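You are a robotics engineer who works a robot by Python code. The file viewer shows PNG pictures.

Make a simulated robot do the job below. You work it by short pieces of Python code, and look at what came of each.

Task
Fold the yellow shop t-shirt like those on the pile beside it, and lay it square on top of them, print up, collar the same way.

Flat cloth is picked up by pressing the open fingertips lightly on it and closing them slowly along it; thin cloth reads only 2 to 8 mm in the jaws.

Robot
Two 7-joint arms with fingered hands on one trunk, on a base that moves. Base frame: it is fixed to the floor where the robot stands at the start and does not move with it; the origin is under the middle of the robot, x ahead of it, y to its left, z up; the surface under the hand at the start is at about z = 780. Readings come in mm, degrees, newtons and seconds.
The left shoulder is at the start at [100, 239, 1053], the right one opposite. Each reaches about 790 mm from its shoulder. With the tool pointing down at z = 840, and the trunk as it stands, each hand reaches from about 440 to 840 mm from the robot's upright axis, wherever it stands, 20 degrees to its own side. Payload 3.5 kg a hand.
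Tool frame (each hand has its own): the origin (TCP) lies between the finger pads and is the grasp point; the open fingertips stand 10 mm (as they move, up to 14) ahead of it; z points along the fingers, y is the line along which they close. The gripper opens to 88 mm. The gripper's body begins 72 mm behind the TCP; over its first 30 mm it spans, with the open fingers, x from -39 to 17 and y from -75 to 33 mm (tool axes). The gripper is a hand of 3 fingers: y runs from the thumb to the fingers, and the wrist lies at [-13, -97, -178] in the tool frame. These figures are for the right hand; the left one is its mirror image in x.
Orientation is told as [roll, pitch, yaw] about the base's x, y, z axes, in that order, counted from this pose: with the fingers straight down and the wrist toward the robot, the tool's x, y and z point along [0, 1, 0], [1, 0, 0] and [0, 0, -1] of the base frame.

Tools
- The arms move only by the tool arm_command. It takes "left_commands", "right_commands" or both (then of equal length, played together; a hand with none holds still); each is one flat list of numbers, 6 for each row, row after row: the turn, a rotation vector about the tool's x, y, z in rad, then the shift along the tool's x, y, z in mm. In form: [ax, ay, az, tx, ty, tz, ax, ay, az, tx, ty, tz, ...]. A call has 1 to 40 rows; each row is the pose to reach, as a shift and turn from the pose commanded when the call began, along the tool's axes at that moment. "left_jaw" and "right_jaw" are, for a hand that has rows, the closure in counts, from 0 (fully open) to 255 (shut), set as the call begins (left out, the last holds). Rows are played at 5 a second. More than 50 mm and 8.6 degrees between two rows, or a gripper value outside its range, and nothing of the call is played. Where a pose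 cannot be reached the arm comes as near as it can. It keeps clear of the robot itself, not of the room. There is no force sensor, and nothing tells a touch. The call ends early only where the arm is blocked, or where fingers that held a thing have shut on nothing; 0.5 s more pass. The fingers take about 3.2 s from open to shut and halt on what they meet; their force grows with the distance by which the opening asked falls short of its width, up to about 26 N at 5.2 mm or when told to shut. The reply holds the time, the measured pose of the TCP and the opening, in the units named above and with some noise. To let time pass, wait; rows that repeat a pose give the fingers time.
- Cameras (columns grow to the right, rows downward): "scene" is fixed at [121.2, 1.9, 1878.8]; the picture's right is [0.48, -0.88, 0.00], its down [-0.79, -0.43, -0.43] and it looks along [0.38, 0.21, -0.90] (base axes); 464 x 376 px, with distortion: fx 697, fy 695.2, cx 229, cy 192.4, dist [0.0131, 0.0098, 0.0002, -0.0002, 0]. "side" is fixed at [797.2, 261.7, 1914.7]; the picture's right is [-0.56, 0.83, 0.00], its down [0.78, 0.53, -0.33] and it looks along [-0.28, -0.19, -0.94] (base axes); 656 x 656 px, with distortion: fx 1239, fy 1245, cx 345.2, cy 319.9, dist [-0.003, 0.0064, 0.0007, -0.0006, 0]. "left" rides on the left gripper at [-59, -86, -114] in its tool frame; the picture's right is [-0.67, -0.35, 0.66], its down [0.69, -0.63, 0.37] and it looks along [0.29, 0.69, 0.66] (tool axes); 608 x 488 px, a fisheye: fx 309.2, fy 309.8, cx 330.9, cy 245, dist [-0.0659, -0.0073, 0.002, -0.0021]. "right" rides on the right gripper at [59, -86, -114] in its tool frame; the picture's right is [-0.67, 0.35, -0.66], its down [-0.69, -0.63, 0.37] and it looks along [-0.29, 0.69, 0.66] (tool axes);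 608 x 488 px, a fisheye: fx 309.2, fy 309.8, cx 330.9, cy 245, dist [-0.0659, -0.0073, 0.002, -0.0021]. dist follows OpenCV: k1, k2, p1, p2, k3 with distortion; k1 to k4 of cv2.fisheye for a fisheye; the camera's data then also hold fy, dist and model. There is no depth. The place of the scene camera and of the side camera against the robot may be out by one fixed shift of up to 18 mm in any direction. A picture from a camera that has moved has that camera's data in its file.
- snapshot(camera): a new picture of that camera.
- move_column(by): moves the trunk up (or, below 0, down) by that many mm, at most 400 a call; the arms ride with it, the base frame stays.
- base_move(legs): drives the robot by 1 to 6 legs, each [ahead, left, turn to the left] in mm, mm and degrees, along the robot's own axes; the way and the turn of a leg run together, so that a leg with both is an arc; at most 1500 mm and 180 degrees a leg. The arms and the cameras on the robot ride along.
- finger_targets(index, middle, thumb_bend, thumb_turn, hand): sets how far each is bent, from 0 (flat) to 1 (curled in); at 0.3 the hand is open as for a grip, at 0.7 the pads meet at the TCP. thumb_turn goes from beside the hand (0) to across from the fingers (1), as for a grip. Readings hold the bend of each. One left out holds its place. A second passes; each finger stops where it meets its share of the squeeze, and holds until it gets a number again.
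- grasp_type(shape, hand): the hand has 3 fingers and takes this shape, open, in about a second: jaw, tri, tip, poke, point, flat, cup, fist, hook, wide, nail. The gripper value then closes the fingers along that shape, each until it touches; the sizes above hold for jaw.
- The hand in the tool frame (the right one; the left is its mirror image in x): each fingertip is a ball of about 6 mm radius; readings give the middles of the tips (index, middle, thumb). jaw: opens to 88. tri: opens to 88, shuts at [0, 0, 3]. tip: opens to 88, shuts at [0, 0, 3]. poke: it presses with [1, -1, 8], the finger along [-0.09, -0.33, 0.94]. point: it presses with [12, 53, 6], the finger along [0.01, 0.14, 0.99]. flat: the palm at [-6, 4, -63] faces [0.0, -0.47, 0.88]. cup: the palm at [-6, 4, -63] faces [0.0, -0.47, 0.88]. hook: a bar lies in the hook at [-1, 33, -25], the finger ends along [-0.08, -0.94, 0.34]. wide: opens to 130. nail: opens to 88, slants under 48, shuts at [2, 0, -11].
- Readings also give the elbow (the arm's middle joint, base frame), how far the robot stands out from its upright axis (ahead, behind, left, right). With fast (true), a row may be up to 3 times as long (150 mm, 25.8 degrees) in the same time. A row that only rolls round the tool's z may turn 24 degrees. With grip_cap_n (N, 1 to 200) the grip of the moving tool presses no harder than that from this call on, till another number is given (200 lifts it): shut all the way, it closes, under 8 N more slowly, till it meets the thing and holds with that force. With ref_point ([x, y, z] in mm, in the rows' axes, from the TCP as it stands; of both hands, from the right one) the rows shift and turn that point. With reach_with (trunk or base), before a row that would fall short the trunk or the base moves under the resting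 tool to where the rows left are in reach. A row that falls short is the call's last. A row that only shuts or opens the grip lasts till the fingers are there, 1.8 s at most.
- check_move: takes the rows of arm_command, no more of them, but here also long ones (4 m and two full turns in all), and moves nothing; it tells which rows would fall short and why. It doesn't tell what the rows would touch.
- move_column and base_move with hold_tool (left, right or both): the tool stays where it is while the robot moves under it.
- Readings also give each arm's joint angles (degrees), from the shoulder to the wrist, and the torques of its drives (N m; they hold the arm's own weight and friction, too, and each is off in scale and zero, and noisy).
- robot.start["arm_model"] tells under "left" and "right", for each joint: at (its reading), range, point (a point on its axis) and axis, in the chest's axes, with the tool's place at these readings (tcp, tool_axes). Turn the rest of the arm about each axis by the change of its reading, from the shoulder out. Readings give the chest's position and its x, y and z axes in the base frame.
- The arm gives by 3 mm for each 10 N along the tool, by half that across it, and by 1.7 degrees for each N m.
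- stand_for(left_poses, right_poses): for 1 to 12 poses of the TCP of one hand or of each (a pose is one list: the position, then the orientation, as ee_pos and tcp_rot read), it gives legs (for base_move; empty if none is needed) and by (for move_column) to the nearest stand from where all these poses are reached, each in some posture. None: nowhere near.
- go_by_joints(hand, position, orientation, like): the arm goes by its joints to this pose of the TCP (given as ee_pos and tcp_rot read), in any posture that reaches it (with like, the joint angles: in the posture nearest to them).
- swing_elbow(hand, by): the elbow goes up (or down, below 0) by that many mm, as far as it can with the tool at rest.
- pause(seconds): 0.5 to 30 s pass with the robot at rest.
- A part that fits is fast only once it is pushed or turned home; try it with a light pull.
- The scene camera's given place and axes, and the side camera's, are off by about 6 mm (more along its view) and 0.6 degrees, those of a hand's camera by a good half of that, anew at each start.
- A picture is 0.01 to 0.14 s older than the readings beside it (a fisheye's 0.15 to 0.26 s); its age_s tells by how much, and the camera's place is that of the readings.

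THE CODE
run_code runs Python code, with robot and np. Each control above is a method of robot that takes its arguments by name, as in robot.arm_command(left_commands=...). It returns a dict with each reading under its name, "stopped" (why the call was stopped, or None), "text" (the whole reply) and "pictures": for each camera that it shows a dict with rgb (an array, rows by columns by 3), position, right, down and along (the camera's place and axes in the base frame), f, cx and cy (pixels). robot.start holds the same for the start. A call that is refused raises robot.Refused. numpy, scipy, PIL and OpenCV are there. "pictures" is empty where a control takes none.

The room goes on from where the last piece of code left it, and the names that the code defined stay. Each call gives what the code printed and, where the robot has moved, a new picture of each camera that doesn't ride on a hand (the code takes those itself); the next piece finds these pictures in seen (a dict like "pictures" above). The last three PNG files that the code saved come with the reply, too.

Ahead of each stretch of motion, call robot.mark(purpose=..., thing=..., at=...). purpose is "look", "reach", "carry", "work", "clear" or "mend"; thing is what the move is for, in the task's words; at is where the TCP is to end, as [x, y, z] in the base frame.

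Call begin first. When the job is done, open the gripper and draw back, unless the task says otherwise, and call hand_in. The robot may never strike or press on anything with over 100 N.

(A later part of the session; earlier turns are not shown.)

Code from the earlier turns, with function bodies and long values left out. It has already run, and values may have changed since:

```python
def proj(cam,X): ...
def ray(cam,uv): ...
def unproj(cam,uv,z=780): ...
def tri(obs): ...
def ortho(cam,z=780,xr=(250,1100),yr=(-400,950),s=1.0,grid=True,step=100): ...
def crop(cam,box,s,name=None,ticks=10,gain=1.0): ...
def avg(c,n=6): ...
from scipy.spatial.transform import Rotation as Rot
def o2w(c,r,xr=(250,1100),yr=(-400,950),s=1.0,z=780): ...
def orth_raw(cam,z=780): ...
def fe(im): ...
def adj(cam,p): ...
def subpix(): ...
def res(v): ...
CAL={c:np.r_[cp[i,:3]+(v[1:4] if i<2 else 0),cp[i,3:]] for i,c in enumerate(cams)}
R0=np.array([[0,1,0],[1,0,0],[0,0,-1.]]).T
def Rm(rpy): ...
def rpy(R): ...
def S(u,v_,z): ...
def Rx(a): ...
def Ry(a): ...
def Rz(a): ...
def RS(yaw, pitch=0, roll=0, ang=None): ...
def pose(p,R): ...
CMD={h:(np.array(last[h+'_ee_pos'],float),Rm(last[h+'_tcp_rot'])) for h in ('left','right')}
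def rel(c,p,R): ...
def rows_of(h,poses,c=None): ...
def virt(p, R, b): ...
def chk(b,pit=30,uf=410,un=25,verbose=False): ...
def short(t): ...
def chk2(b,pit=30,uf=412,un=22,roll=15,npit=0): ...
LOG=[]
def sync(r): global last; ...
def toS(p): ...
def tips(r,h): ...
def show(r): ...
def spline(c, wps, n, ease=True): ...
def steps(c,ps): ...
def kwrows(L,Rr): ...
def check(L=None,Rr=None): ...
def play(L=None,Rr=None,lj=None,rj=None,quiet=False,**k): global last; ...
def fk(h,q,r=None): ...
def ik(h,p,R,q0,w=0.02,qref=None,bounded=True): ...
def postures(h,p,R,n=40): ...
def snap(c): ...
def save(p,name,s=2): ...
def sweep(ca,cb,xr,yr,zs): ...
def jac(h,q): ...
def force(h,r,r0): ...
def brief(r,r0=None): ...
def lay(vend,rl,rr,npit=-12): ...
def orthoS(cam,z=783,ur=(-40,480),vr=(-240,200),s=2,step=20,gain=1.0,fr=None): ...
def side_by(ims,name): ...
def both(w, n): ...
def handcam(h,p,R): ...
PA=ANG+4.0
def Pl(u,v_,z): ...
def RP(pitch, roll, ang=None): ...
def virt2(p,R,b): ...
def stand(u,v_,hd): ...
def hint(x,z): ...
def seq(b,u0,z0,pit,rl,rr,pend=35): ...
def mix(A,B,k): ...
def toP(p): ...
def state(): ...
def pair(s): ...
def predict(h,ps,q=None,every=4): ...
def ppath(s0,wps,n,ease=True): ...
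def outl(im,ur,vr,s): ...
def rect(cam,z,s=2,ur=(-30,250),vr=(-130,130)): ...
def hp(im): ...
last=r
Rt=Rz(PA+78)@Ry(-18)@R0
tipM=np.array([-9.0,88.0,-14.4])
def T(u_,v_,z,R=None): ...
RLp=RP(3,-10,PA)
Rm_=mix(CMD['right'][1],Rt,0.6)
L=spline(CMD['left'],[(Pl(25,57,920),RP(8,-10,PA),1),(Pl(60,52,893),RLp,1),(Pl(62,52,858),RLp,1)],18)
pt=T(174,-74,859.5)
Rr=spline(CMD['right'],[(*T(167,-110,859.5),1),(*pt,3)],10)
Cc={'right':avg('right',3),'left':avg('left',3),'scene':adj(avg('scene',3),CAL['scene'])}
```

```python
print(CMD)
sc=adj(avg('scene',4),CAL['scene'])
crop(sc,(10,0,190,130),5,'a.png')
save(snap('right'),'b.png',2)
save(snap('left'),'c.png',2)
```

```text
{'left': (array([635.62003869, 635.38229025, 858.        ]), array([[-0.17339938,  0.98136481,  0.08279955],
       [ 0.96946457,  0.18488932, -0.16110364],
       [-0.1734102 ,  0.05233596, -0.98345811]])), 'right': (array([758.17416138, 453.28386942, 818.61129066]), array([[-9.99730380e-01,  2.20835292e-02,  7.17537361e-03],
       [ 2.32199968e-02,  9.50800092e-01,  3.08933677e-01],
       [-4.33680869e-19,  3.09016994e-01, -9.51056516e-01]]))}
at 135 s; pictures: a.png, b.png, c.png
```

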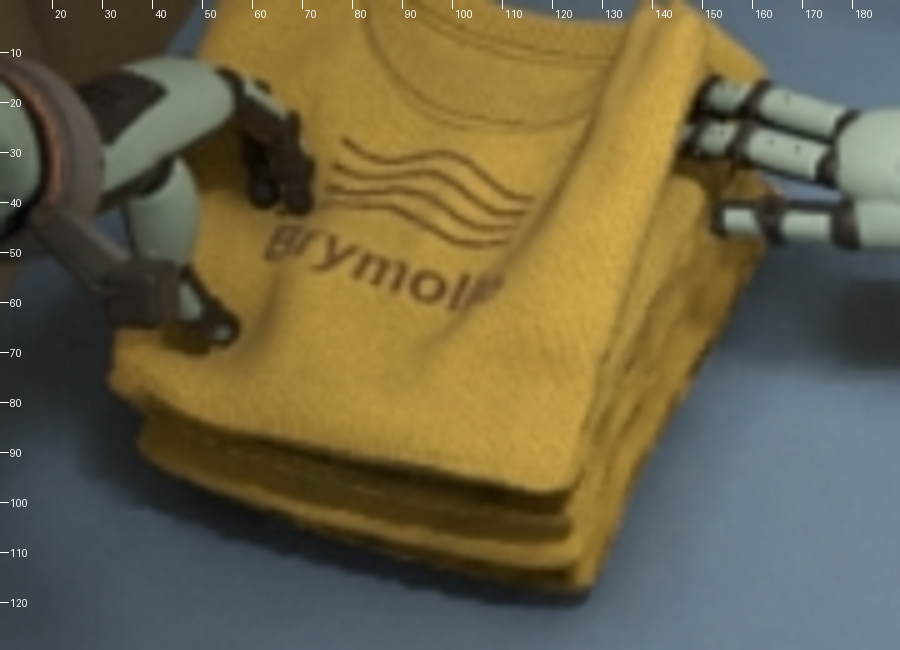

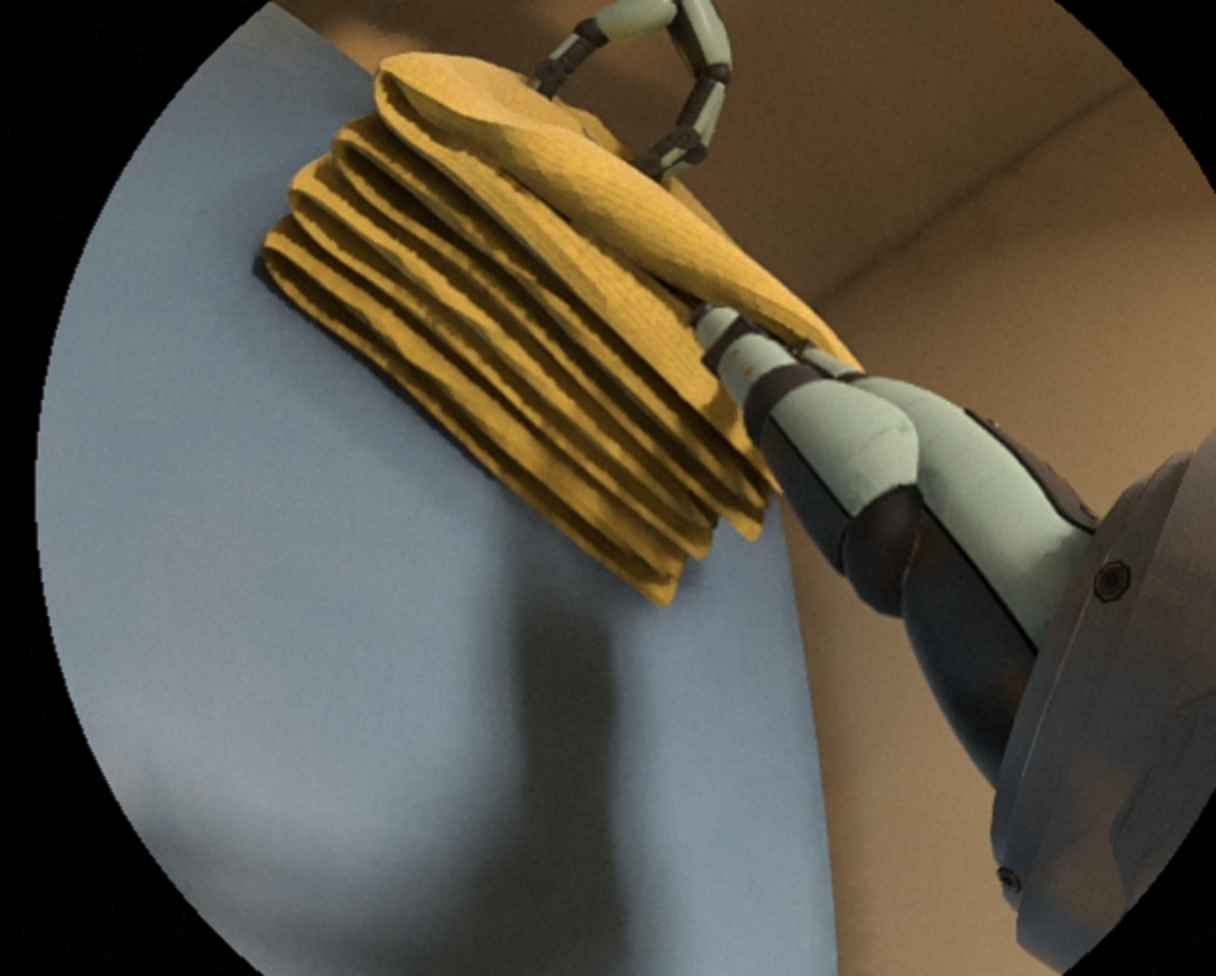

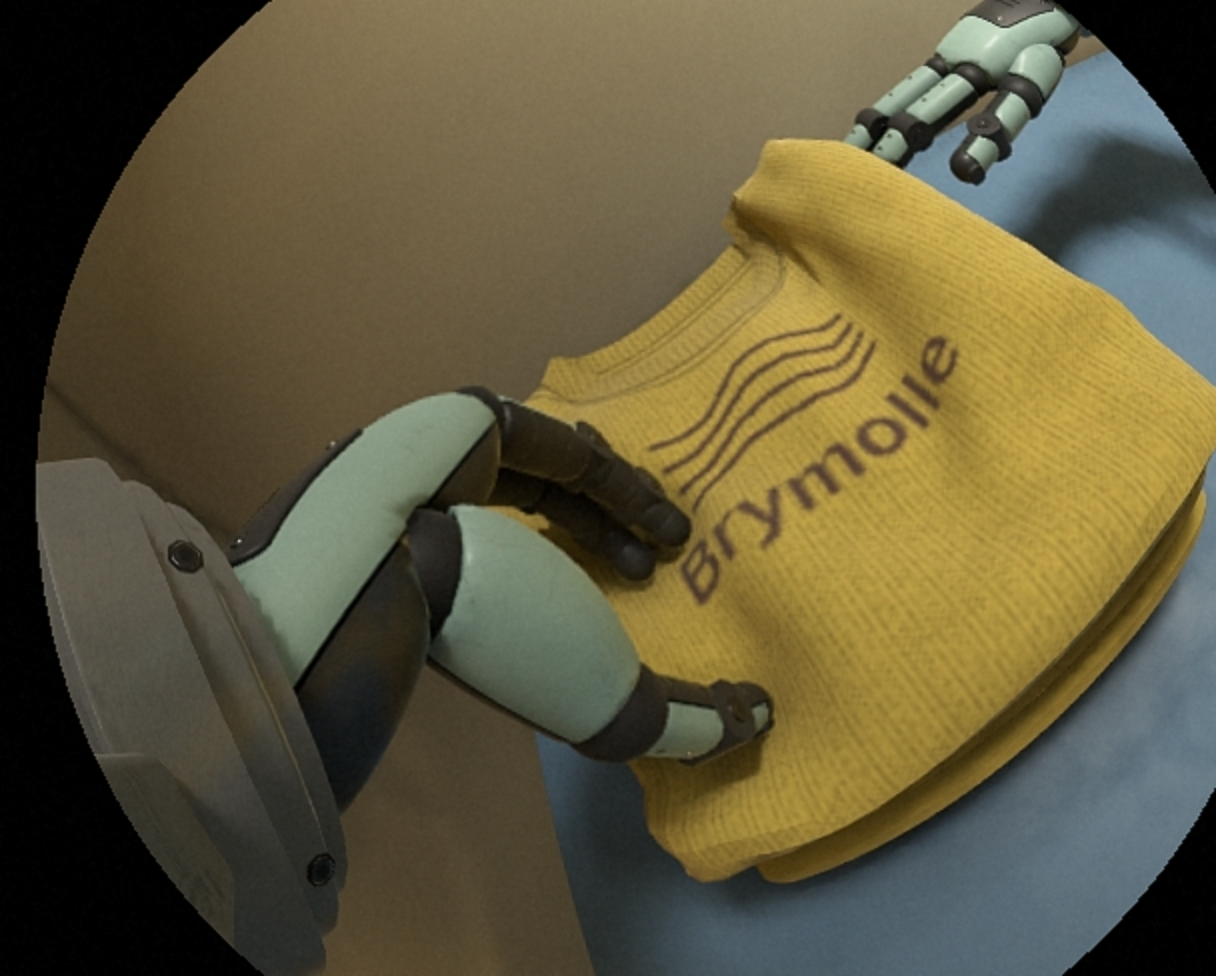

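```python
g=T(164,-128,863)
Rr=spline(CMD['right'],[(*T(169,-100,860),1),(*g,1)],7)
check(None,Rr)
robot.mark(purpose='clear',thing='right shoulder of the folded yellow t-shirt',at=[float(x) for x in g[0]])
r=play(None,Rr)
sc=adj(avg('scene',4),CAL['scene'])
crop(sc,(10,0,190,130),5,'a.png')
save(snap('right'),'b.png',2)
save(snap('left'),'c.png',2)
```

```text
steps None (np.float64(10.0), np.float64(0.0))
every row is in reach
t 137.4 stopped None base [83.2, 187.4, 23.7] chest [128.1, 206.4, 1060.3]
left pos [633.2, 632.6, 861.8] S [284.5 503.7 861.8] err [-2.4 -2.8  3.8] rot [-10.0, -3.2, 10.6] w 45.1 elbow [240.0, 684.0, 961.1]
   q [67.9, 47.4, -32.9, 81.6, 79.7, -78.2, 48.0] tau [10.04, 5.88, 2.89, 1.21, 0.09, -0.27, 0.04]
   tips [[-4.9, 28.0, 3.0], [9.7, 27.9, 3.3], [0.2, -29.3, 1.6]] z [861.3 858.4 858.6] bend [0.5, 0.5, 0.49, 1.0]
right pos [757.6, 397.2, 823.1] S [380.7 255.5 823.1] err [-0.7 -1.2  1. ] rot [-0.1, -18.2, 88.7] w 80.5 elbow [556.0, 49.0, 952.0]
   q [74.1, 33.1, -36.4, 53.9, 112.9, -64.9, -33.8] tau [16.53, 4.3, 3.87, 2.73, 0.35, 0.34, 0.01]
   tips [[10.5, 80.8, -20.9], [-8.9, 88.7, -17.4], [33.9, 48.0, -38.9]] z [868.2 867.3 875. ] bend [0.01, 0.0, 0.32, 0.0]
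at 137 s; pictures: scene, side, a.png, b.png, c.png
```

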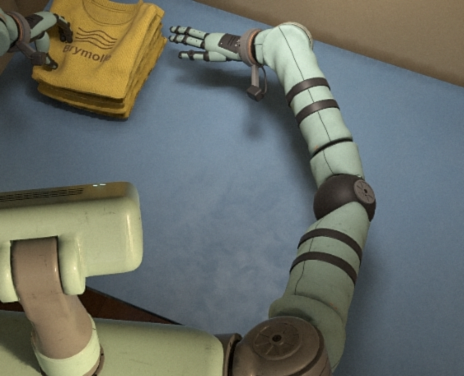

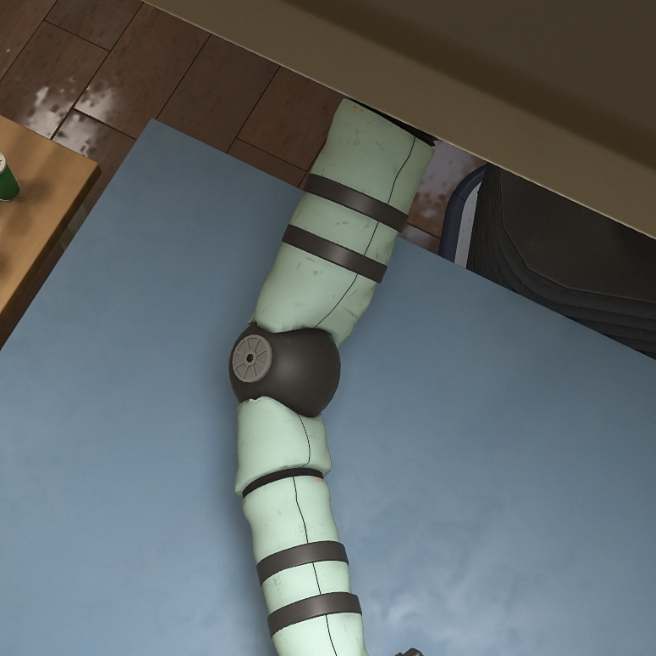

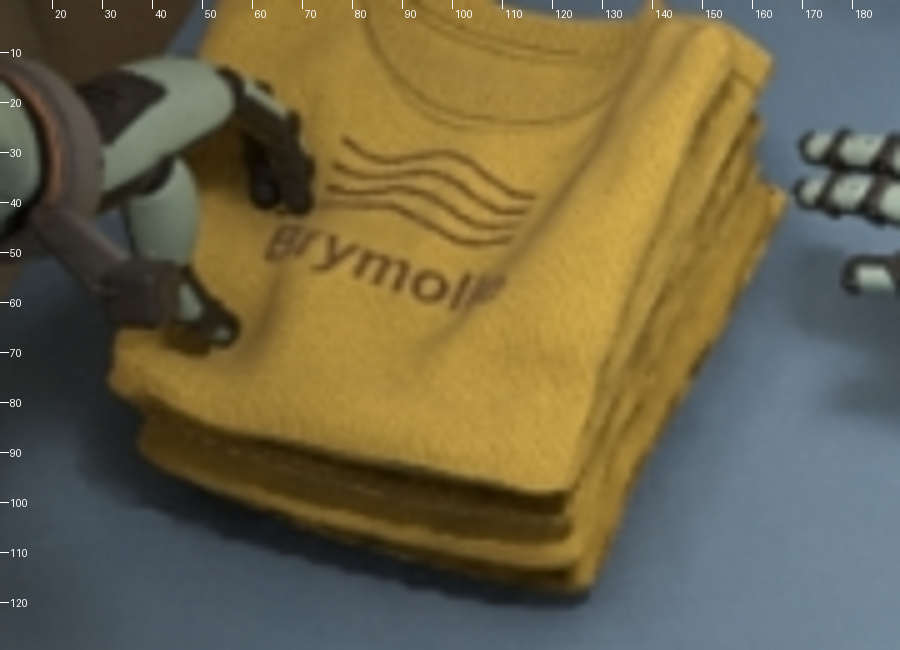

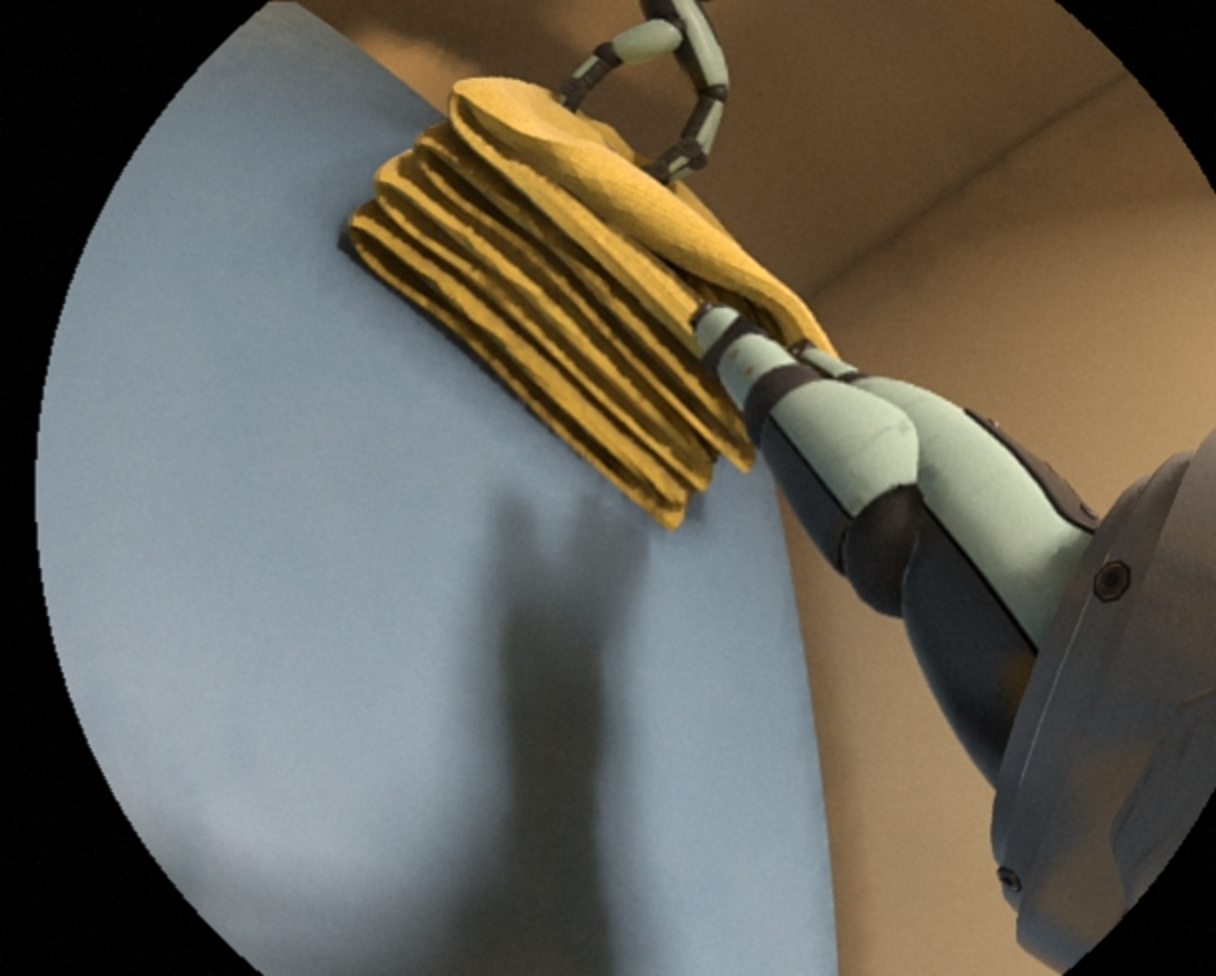

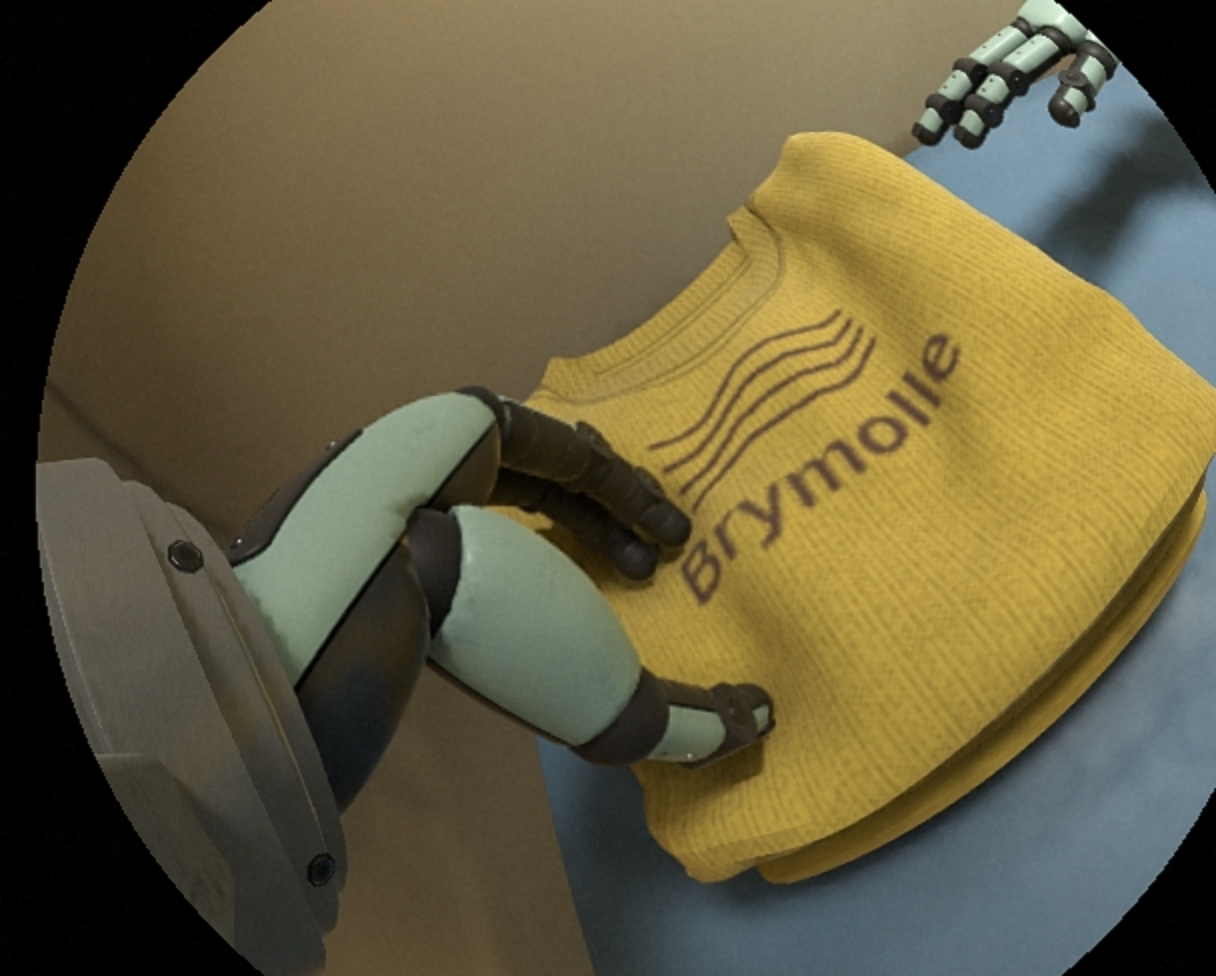

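```python
Lc=avg('left',4); Rc=avg('right',4)
crop(Lc,(330,30,560,220),5,'b.png',gain=1.1)
crop(Rc,(200,20,440,270),4,'c.png',gain=1.2)
crop(sc,(90,0,180,80),10,'a.png',gain=1.1)
```

```text
at 137 s; pictures: b.png, c.png, a.png
```

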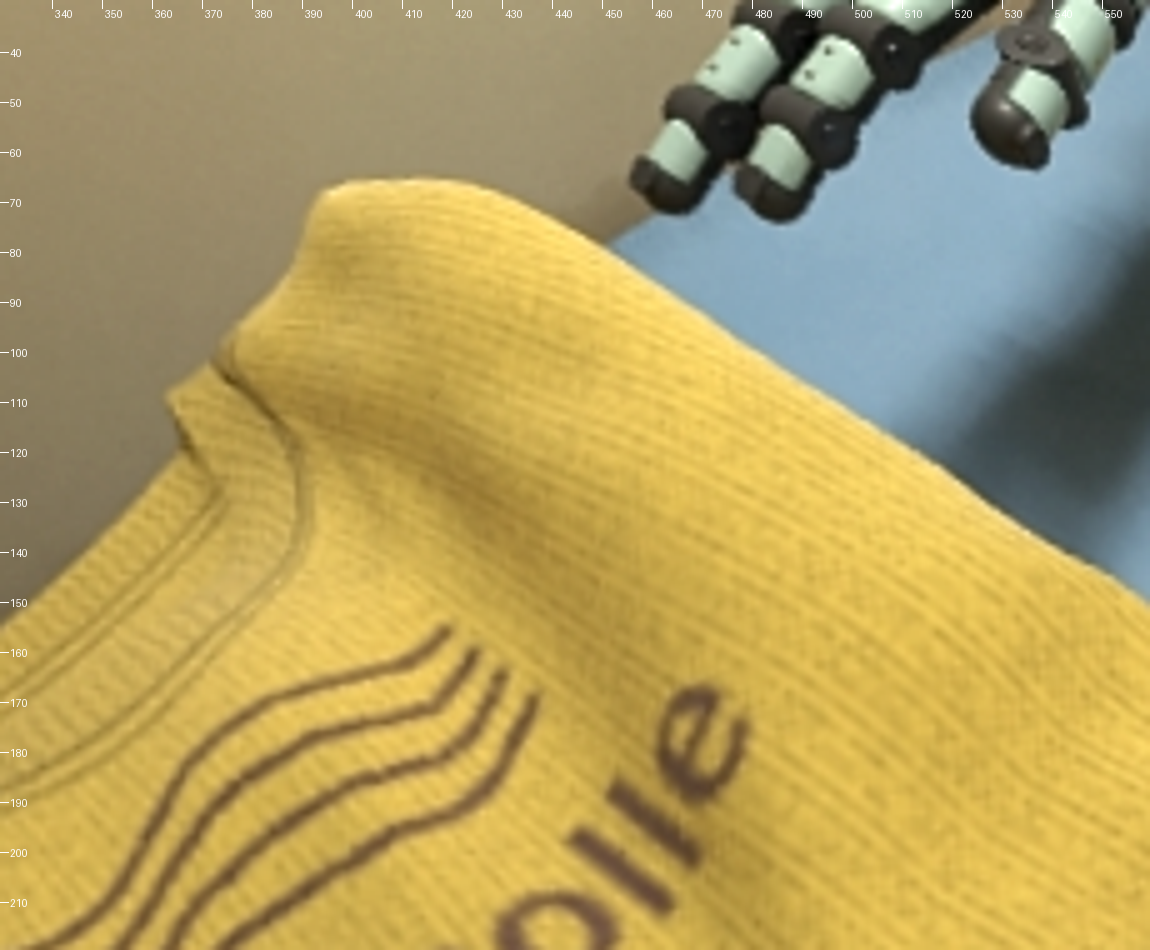

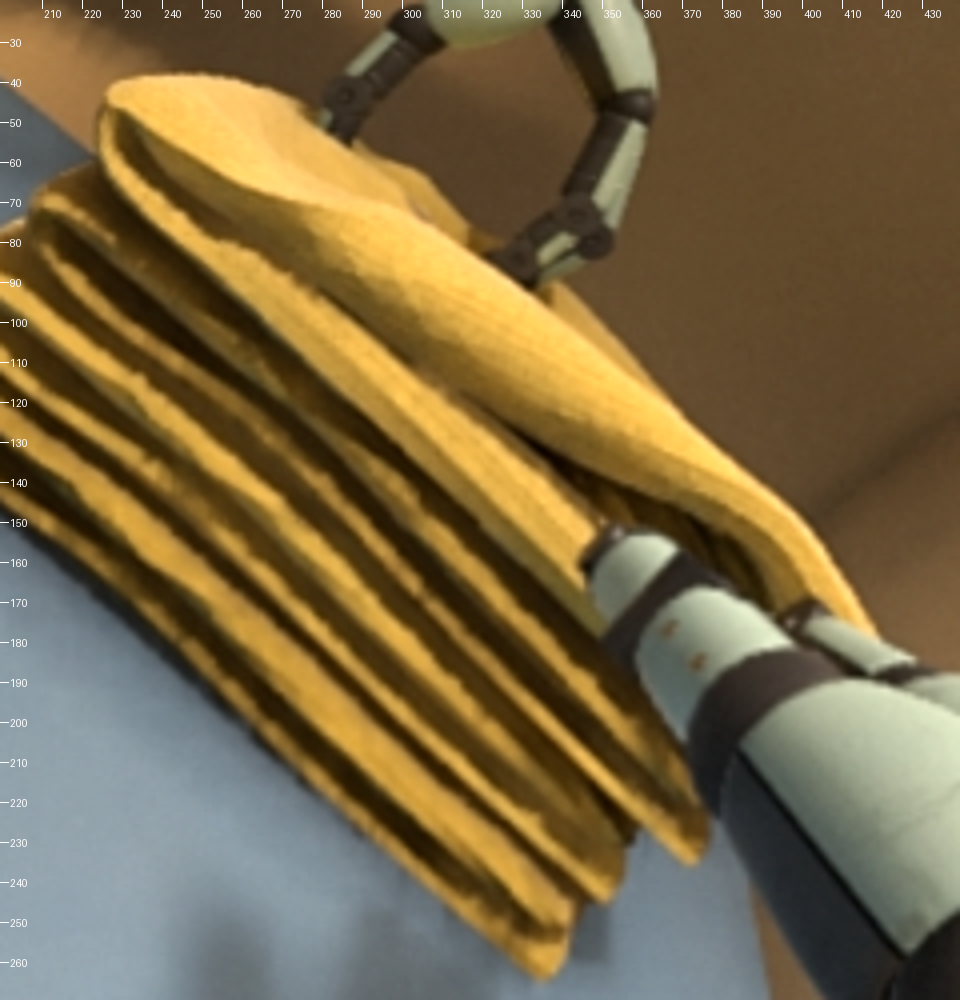

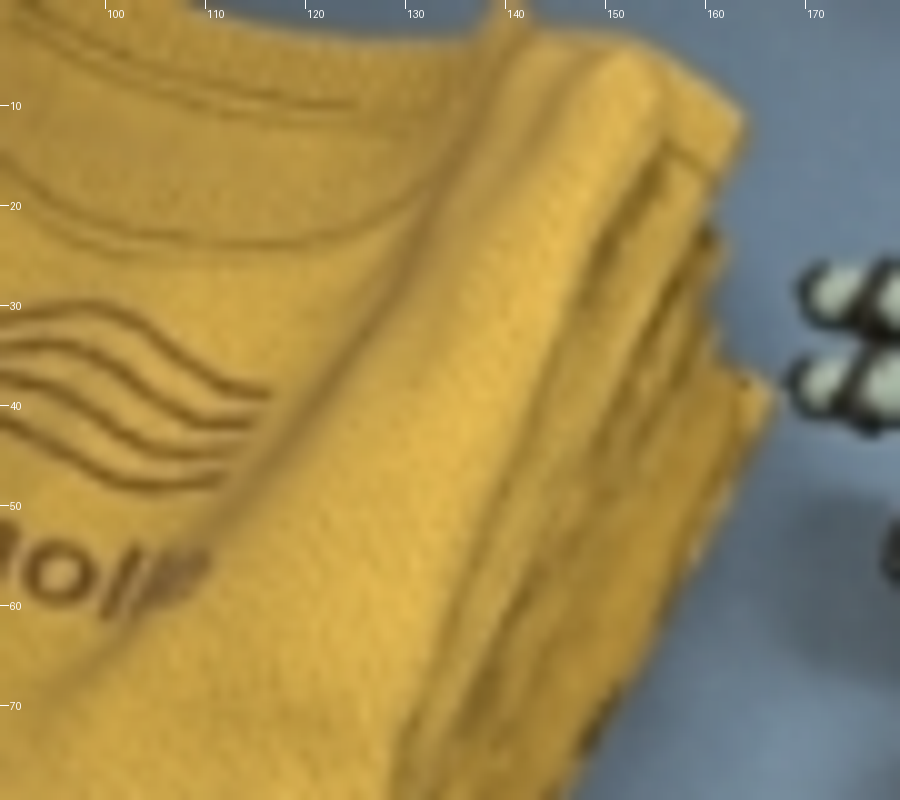

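```python
def tp(obs,name):
    X,e=tri(obs); print(name,np.round(toP(X),1),np.round(e,1))
tp([(sc,(151.5,4.5)),(Lc,(394,68))],'shoulder top')
tp([(sc,(139.5,-1)),(Lc,(363,109))],'collar tip')
tp([(sc,(116.5,39)),(Lc,(419,155))],'wave1 end')
tp([(sc,(112,47.3)),(Lc,(437,168.5))],'wave4 end')
tp([(sc,(108,57)),(Lc,(470,178))],'e')
tp([(sc,(95.3,56.5)),(Lc,(440,221))],'o')
# silhouette of ridge in right cam: height at v=-65, -80
def hitv(cam,uv,v):
    d=ray(cam,uv); o=cam['position']; a=toP(o); b=toP(o+d)-a; t=(v-a[1])/b[1]; return np.round(a+t*b,1)
for uv in [(290,68),(320,83),(350,108),(375,131),(398,147),(415,172)]:
    print(uv,hitv(Rc,uv,-60),hitv(Rc,uv,-75))
print('lower edge')
for uv in [(280,87),(320,121),(350,139),(380,152),(398,168)]:
    print(uv,hitv(Rc,uv,-88))
print('lower half edge')
for uv in [(260,93),(300,133),(340,166),(374,234)]:
    print(uv,hitv(Rc,uv,-95))
print(toP(Rc['position']))
```

```text
shoulder top [190.1 -79.4 886.4] [0.5 0.5]
collar tip [216.3 -42.5 859.2] [0.5 0.5]
wave1 end [117.1 -35.9 858.3] [0.5 0.5]
wave4 end [ 96.5 -35.5 859. ] [0.6 0.6]
e [ 68.9 -40.2 866.4] [1.3 1.3]
o [ 68.3 -14.2 856.8] [1.8 1.8]
(290, 68) [ 49.4 -60.  870. ] [ 49.7 -75.  872. ]
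(320, 83) [ 75.4 -60.  877.5] [ 74.2 -75.  879.1]
(350, 108) [107.4 -60.  880.4] [104.3 -75.  881.7]
(375, 131) [136.3 -60.  882.5] [131.4 -75.  883.8]
(398, 147) [160.6 -60.  888.5] [154.2 -75.  889.4]
(415, 172) [190.  -60.  885.9] [181.8 -75.  887. ]
lower edge
(280, 87) [ 55.3 -88.  858.6]
(320, 121) [ 94.4 -88.  860.3]
(350, 139) [119.7 -88.  866.7]
(380, 152) [142.8 -88.  876.8]
(398, 168) [162.8 -88.  879.2]
lower half edge
(260, 93) [ 48.  -95.  847.4]
(300, 133) [ 89.8 -95.  845.2]
(340, 166) [128.8 -95.  848.1]
(374, 234) [195.2 -95.  827.6]
[  55.42415624 -306.86909785  903.        ]
at 137 s; pictures: none, as the robot has not moved
```

```python
g=T(168,-60,855)
Rr=spline(CMD['right'],[(*T(165,-112,897),1.0),(*T(167,-72,903),0.9),(*T(168,-44,885),0.8),(*T(168,-42,857),1.1)],14)
Rr+=spline(Rr[-1],[(*g,1)],5)
ok=check(None,Rr)
print([np.round(toP(p+R@tipM),0).tolist() for p,R in Rr])
if ok:
    robot.mark(purpose='work',thing='smooth the right shoulder of the folded yellow t-shirt flat',at=[float(x) for x in g[0]])
    r=play(None,Rr)
    print([np.round(toP(t),1) for t in tips(r,'right')])
    sc=adj(avg('scene',4),CAL['scene'])
    crop(sc,(10,0,190,130),5,'a.png')
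    save(snap('right'),'b.png',2)
    save(snap('left'),'c.png',2)
```

```text
steps None (np.float64(16.5), np.float64(0.0))
every row is in reach
[[164.0, -127.0, 870.0], [164.0, -125.0, 879.0], [164.0, -121.0, 889.0], [165.0, -114.0, 896.0], [165.0, -105.0, 899.0], [166.0, -88.0, 902.0], [167.0, -72.0, 903.0], [168.0, -57.0, 898.0], [168.0, -45.0, 888.0], [168.0, -43.0, 880.0], [168.0, -43.0, 873.0], [168.0, -42.0, 867.0], [168.0, -42.0, 861.0], [168.0, -42.0, 857.0], [168.0, -45.0, 857.0], [168.0, -49.0, 856.0], [168.0, -53.0, 856.0], [168.0, -57.0, 855.0], [168.0, -60.0, 855.0]]
t 142.4 stopped None base [83.2, 187.4, 23.7] chest [127.8, 206.5, 1060.8]
left pos [633.1, 632.6, 861.9] S [284.4 503.7 861.9] err [-2.5 -2.8  3.9] rot [-10.0, -3.2, 10.6] w 44.6 elbow [240.0, 684.0, 961.1]
   q [67.9, 47.4, -32.9, 81.5, 79.6, -78.1, 47.9] tau [9.78, 5.83, 2.82, 1.23, -0.16, -0.36, 0.03]
   tips [[-4.9, 28.0, 3.0], [9.5, 27.5, 3.8], [0.2, -29.3, 1.6]] z [861.4 858.1 858.7] bend [0.5, 0.49, 0.49, 1.0]
right pos [749.7, 465.6, 814.8] S [380.8 324.3 814.8] err [ 0.  -0.3  0.7] rot [-0.1, -18.3, 88.7] w 0.0 elbow [543.1, 123.0, 971.0]
   q [82.1, 21.2, -37.5, 36.0, 111.7, -61.5, -40.5] tau [16.5, 3.52, 2.6, 2.66, 0.22, 0.12, 0.01]
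   tips [[9.5, 80.5, -20.8], [-9.3, 89.3, -16.5], [33.9, 48.0, -38.9]] z [859.8 858.5 866.7] bend [0.0, 0.0, 0.32, 0.0]
[array([147.8, -65.6, 859.8]), array([168.3, -60. , 858.5]), array([116.4, -96.3, 866.7])]
at 143 s; pictures: scene, side, a.png, b.png, c.png
```

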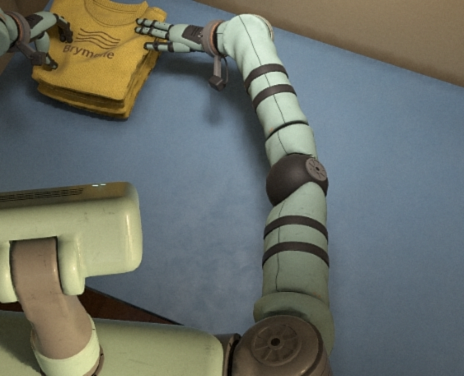

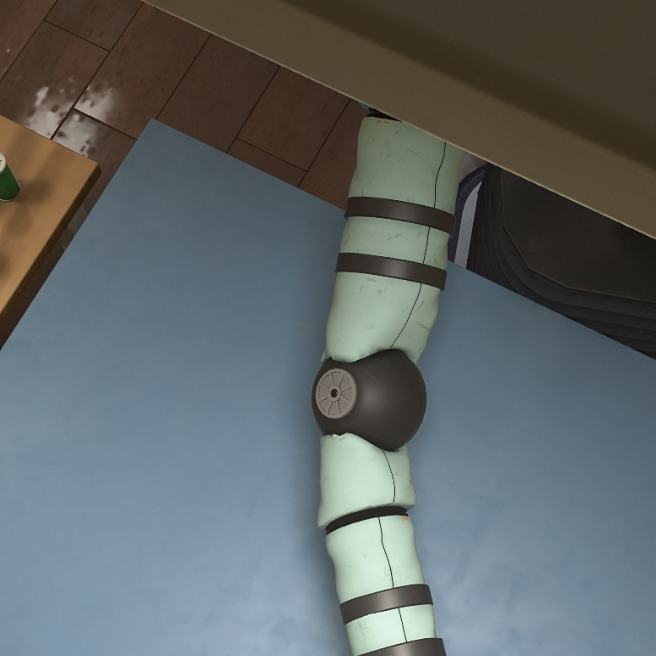

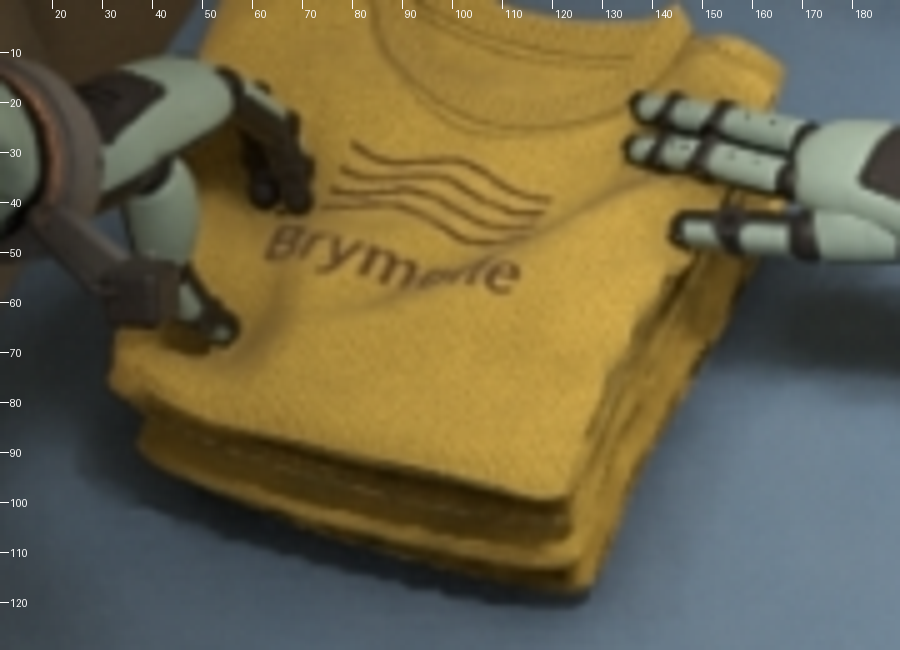

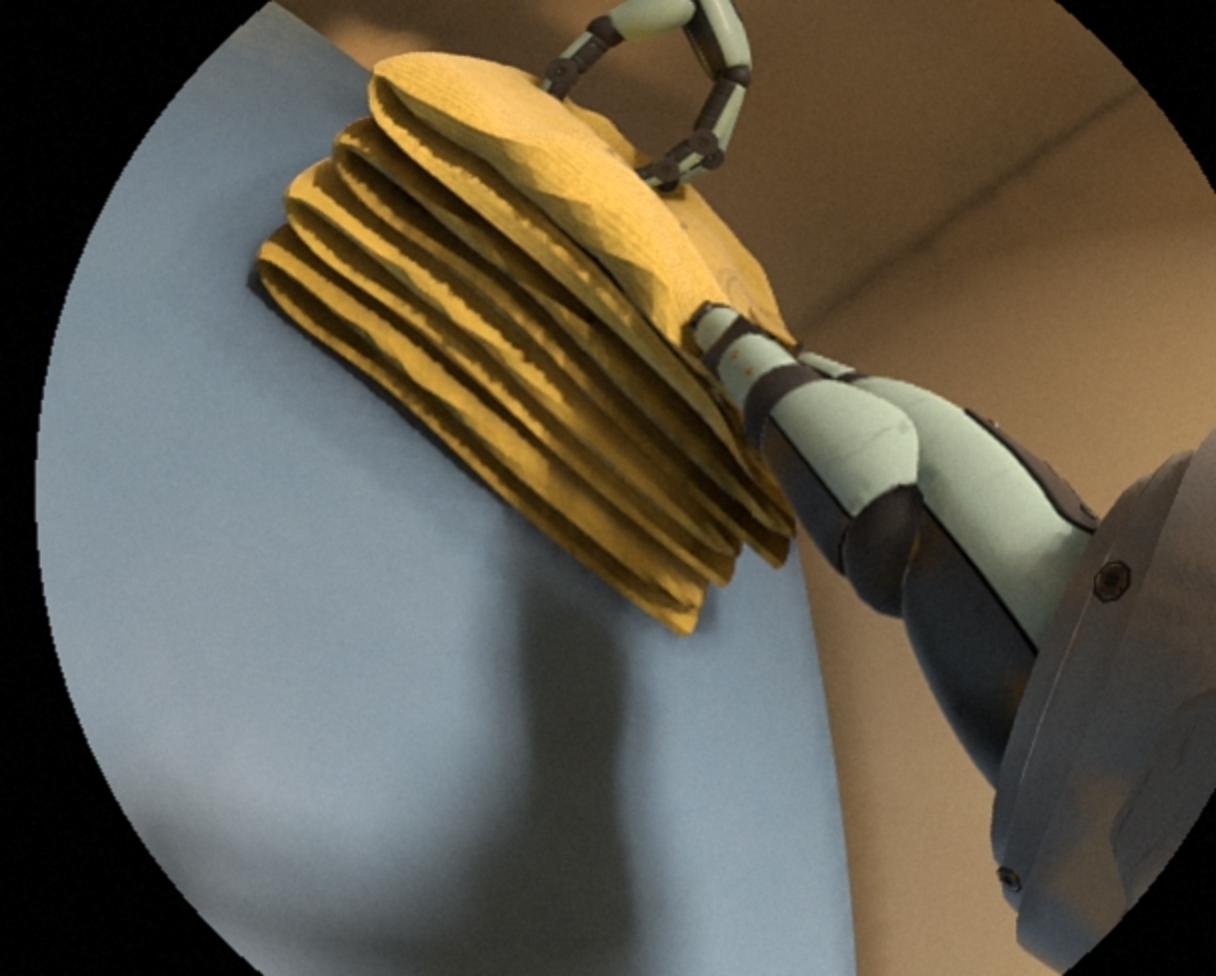

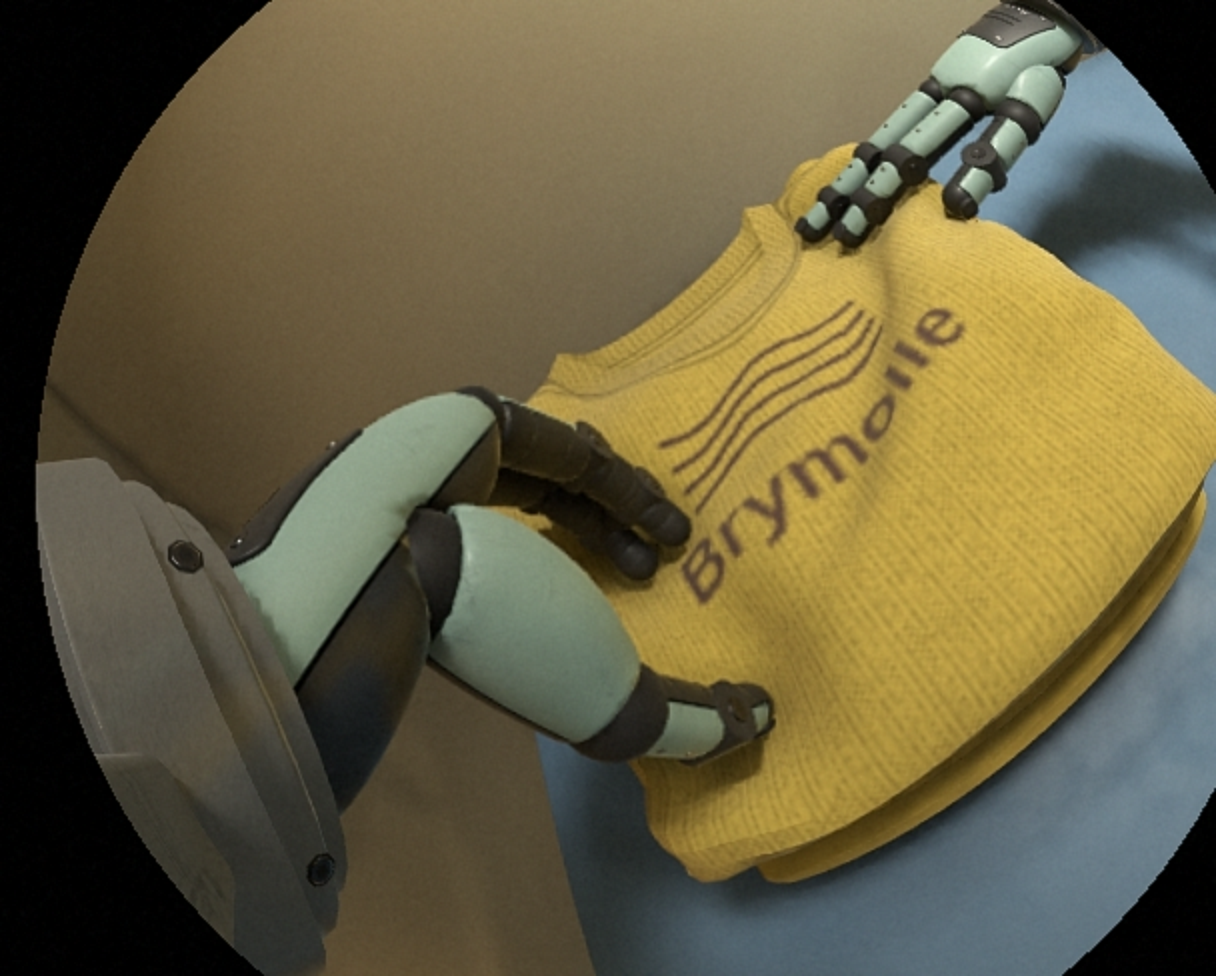

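```python
gR=T(150,-135,925); gL=(Pl(-10,64,930),RLp)
Rr=spline(CMD['right'],[(*T(168,-62,880),1.0),(*T(164,-82,908),0.8),(*gR,1.0)],10)
L=spline(CMD['left'],[(Pl(61,52,885),RLp,1.0),(Pl(42,55,914),RLp,0.8),(*gL,1.0)],10)
ok=check(L,Rr)
try:
    print(predict('left',L)); print(predict('right',Rr))
except Exception as e: print('pred',e)
```

```text
steps (np.float64(16.8), np.float64(0.0)) (np.float64(16.9), np.float64(0.0))
every row is in reach
left [((-310, 172, 974), 1054, 0), ((-339, 203, 991), 1093, 0), ((-360, 218, 994), 1097, 0)] [ 66.  61. -29.  99.  91. -87.  58.]
[ 65.67148541  60.57033195 -28.75191635  98.80866979  91.08816488
 -86.91452472  58.28557355]
right [((-119, -436, 982), 979, 0), ((-115, -501, 981), 1018, 0), ((-118, -530, 977), 1023, 0)] [ 77.  39. -38.  63. 114. -68. -23.]
[ 76.8629045   38.54414348 -37.74159989  62.50285825 113.89291228
 -67.82605148 -23.29603845]
at 143 s; pictures: scene, side
```

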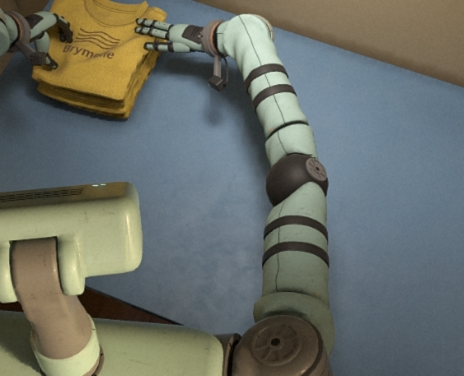

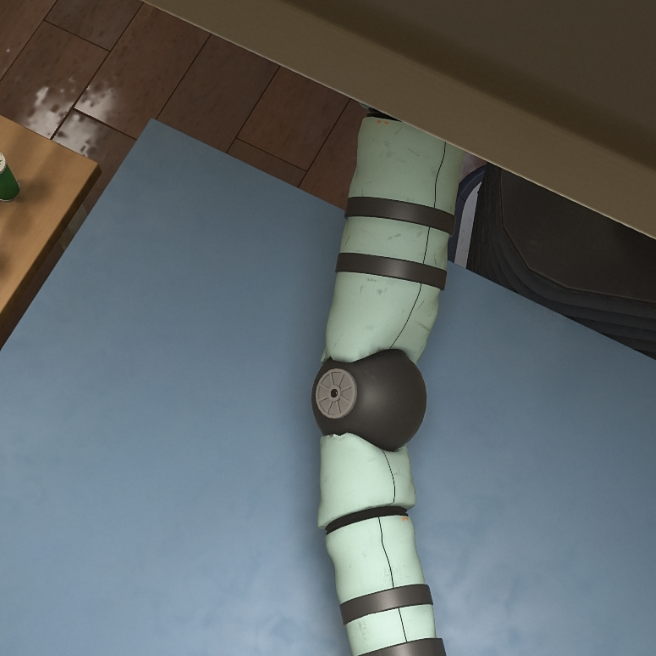

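```python
for r_ in LOG[-12:]:
    print(round(r_.get('time',r_.get('t',0)),1) if isinstance(r_.get('time',r_.get('t',0)),(int,float)) else '', np.round(toP(np.array(r_['left_elbow'])),0), np.round(toP(np.array(r_['left_ee_pos'])),0), r_['left_tcp_rot'], r_['stopped'])
print(LOG[-1].keys())
```

```text
85.4 [-196.   -7. 1127.] [  -7. -329. 1055.] [-9.8, -11.7, 6.5] None
96.2 [-261.  101. 1050.] [ 217.   68. 1046.] [-9.7, -45.1, 10.4] None
101.2 [-226.   57. 1036.] [ 259.   67. 1046.] [-9.7, -57.1, 10.4] None
108.2 [-316.  163.  946.] [147.  67. 986.] [-10.2, -45.9, 11.0] None
113.6 [-427.  183.  866.] [ 32.  66. 873.] [-10.1, -42.1, 10.6] None
115.4 [-426.  198.  882.] [ 15.  65. 861.] [-10.3, -33.1, 10.9] None
119.8 [-424.  242.  971.] [-48.  66. 926.] [-10.3, -14.9, 10.9] None
123.0 [-425.  242.  971.] [-48.  66. 926.] [-10.2, -15.0, 10.9] None
128.5 [-318.  173.  961.] [ 59.  50. 861.] [-10.0, -3.1, 10.6] None
135.2 [-318.  173.  961.] [ 59.  50. 862.] [-10.0, -3.1, 10.6] None
137.4 [-318.  173.  961.] [ 59.  50. 862.] [-10.0, -3.2, 10.6] None
142.4 [-318.  173.  961.] [ 59.  50. 862.] [-10.0, -3.2, 10.6] None
dict_keys(['stopped', 'text', 't', 'left_ee_pos', 'left_tcp_rot', 'left_grip_width', 'left_shape', 'left_bend', 'left_fingertips', 'left_joint angles', 'left_joint torques', 'left_elbow', 'right_ee_pos', 'right_tcp_rot', 'right_grip_width', 'right_shape', 'right_bend', 'right_fingertips', 'right_joint angles', 'right_joint torques', 'right_elbow', "right joints allow a turn about the tool's z of", 'trunk travel left (down, up)', 'robot x, y, heading', 'stands out', 'chest position', 'chest axes', 'pictures'])
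at 143 s; pictures: none, as the robot has not moved
```

```python
print(np.round(Rot.from_matrix(RP(15,-10,PA).T@Rm([-10.2,-15.0,10.9])).as_rotvec(degrees=True),1))
RLb=RP(15,-10,PA)
gR=T(150,-140,925); gL=(Pl(-45,67,932),RLb)
Rr=spline(CMD['right'],[(*T(168,-62,880),1.0),(*T(164,-82,908),0.8),(*gR,1.2)],11)
L=spline(CMD['left'],[(Pl(61,52,886),RLp,1.0),(Pl(36,56,916),mix(RLp,RLb,0.3),0.8),(*gL,1.2)],11)
ok=check(L,Rr); predict('left',L)
if ok:
    robot.mark(purpose='clear',thing='folded yellow t-shirt on the pile',at=[float(x) for x in gL[0]])
    r=play(L,Rr,lj=0)
    sc=adj(avg('scene',4),CAL['scene'])
    crop(sc,(10,0,190,130),5,'a.png')
    Rc=avg('right',3); Lc=avg('left',3)
    save(Rc,'b.png',2)
    save(Lc,'c.png',2)
```

```text
[-0.  -0.1 -0.2]
steps (np.float64(20.5), np.float64(2.2)) (np.float64(16.8), np.float64(0.0))
every row is in reach
left [((-310, 172, 973), 1053, 0), ((-363, 214, 976), 1078, 0), ((-419, 241, 974), 1074, 0)] [ 51.  66. -19. 115.  79. -74.  59.]
t 145.4 stopped None base [83.2, 187.4, 23.7] chest [128.5, 207.1, 1060.7]
left pos [524.8, 627.6, 932.4] S [176.2 511.3 932.4] err [-2.9 -2.7  0.4] rot [-10.1, -15.0, 10.7] w 80.7 elbow [122.0, 735.0, 980.0]
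   q [50.8, 67.8, -19.8, 116.5, 79.0, -74.2, 61.1] tau [9.75, 9.07, 4.75, 1.13, -0.11, 0.23, 0.13]
   tips [[-5.2, 49.4, 1.5], [10.4, 49.6, 3.0], [-1.0, -50.0, 1.7]] z [944.6 940.6 918. ] bend [0.3, 0.3, 0.37, 0.97]
right pos [745.9, 383.3, 884.1] S [367.5 243.  884.1] err [-0.9 -0.7 -0. ] rot [-0.1, -18.2, 88.7] w 0.0 elbow [566.0, 18.0, 978.0]
   q [76.1, 40.8, -38.5, 65.6, 114.7, -66.9, -22.6] tau [16.57, 5.63, 4.56, 3.01, 0.36, 0.35, 0.1]
   tips [[9.5, 80.5, -20.8], [-8.9, 90.0, -16.3], [33.9, 48.0, -38.9]] z [929.  927.7 936. ] bend [0.0, 0.0, 0.32, 0.0]
at 149 s; pictures: scene, side, a.png, b.png, c.png
```

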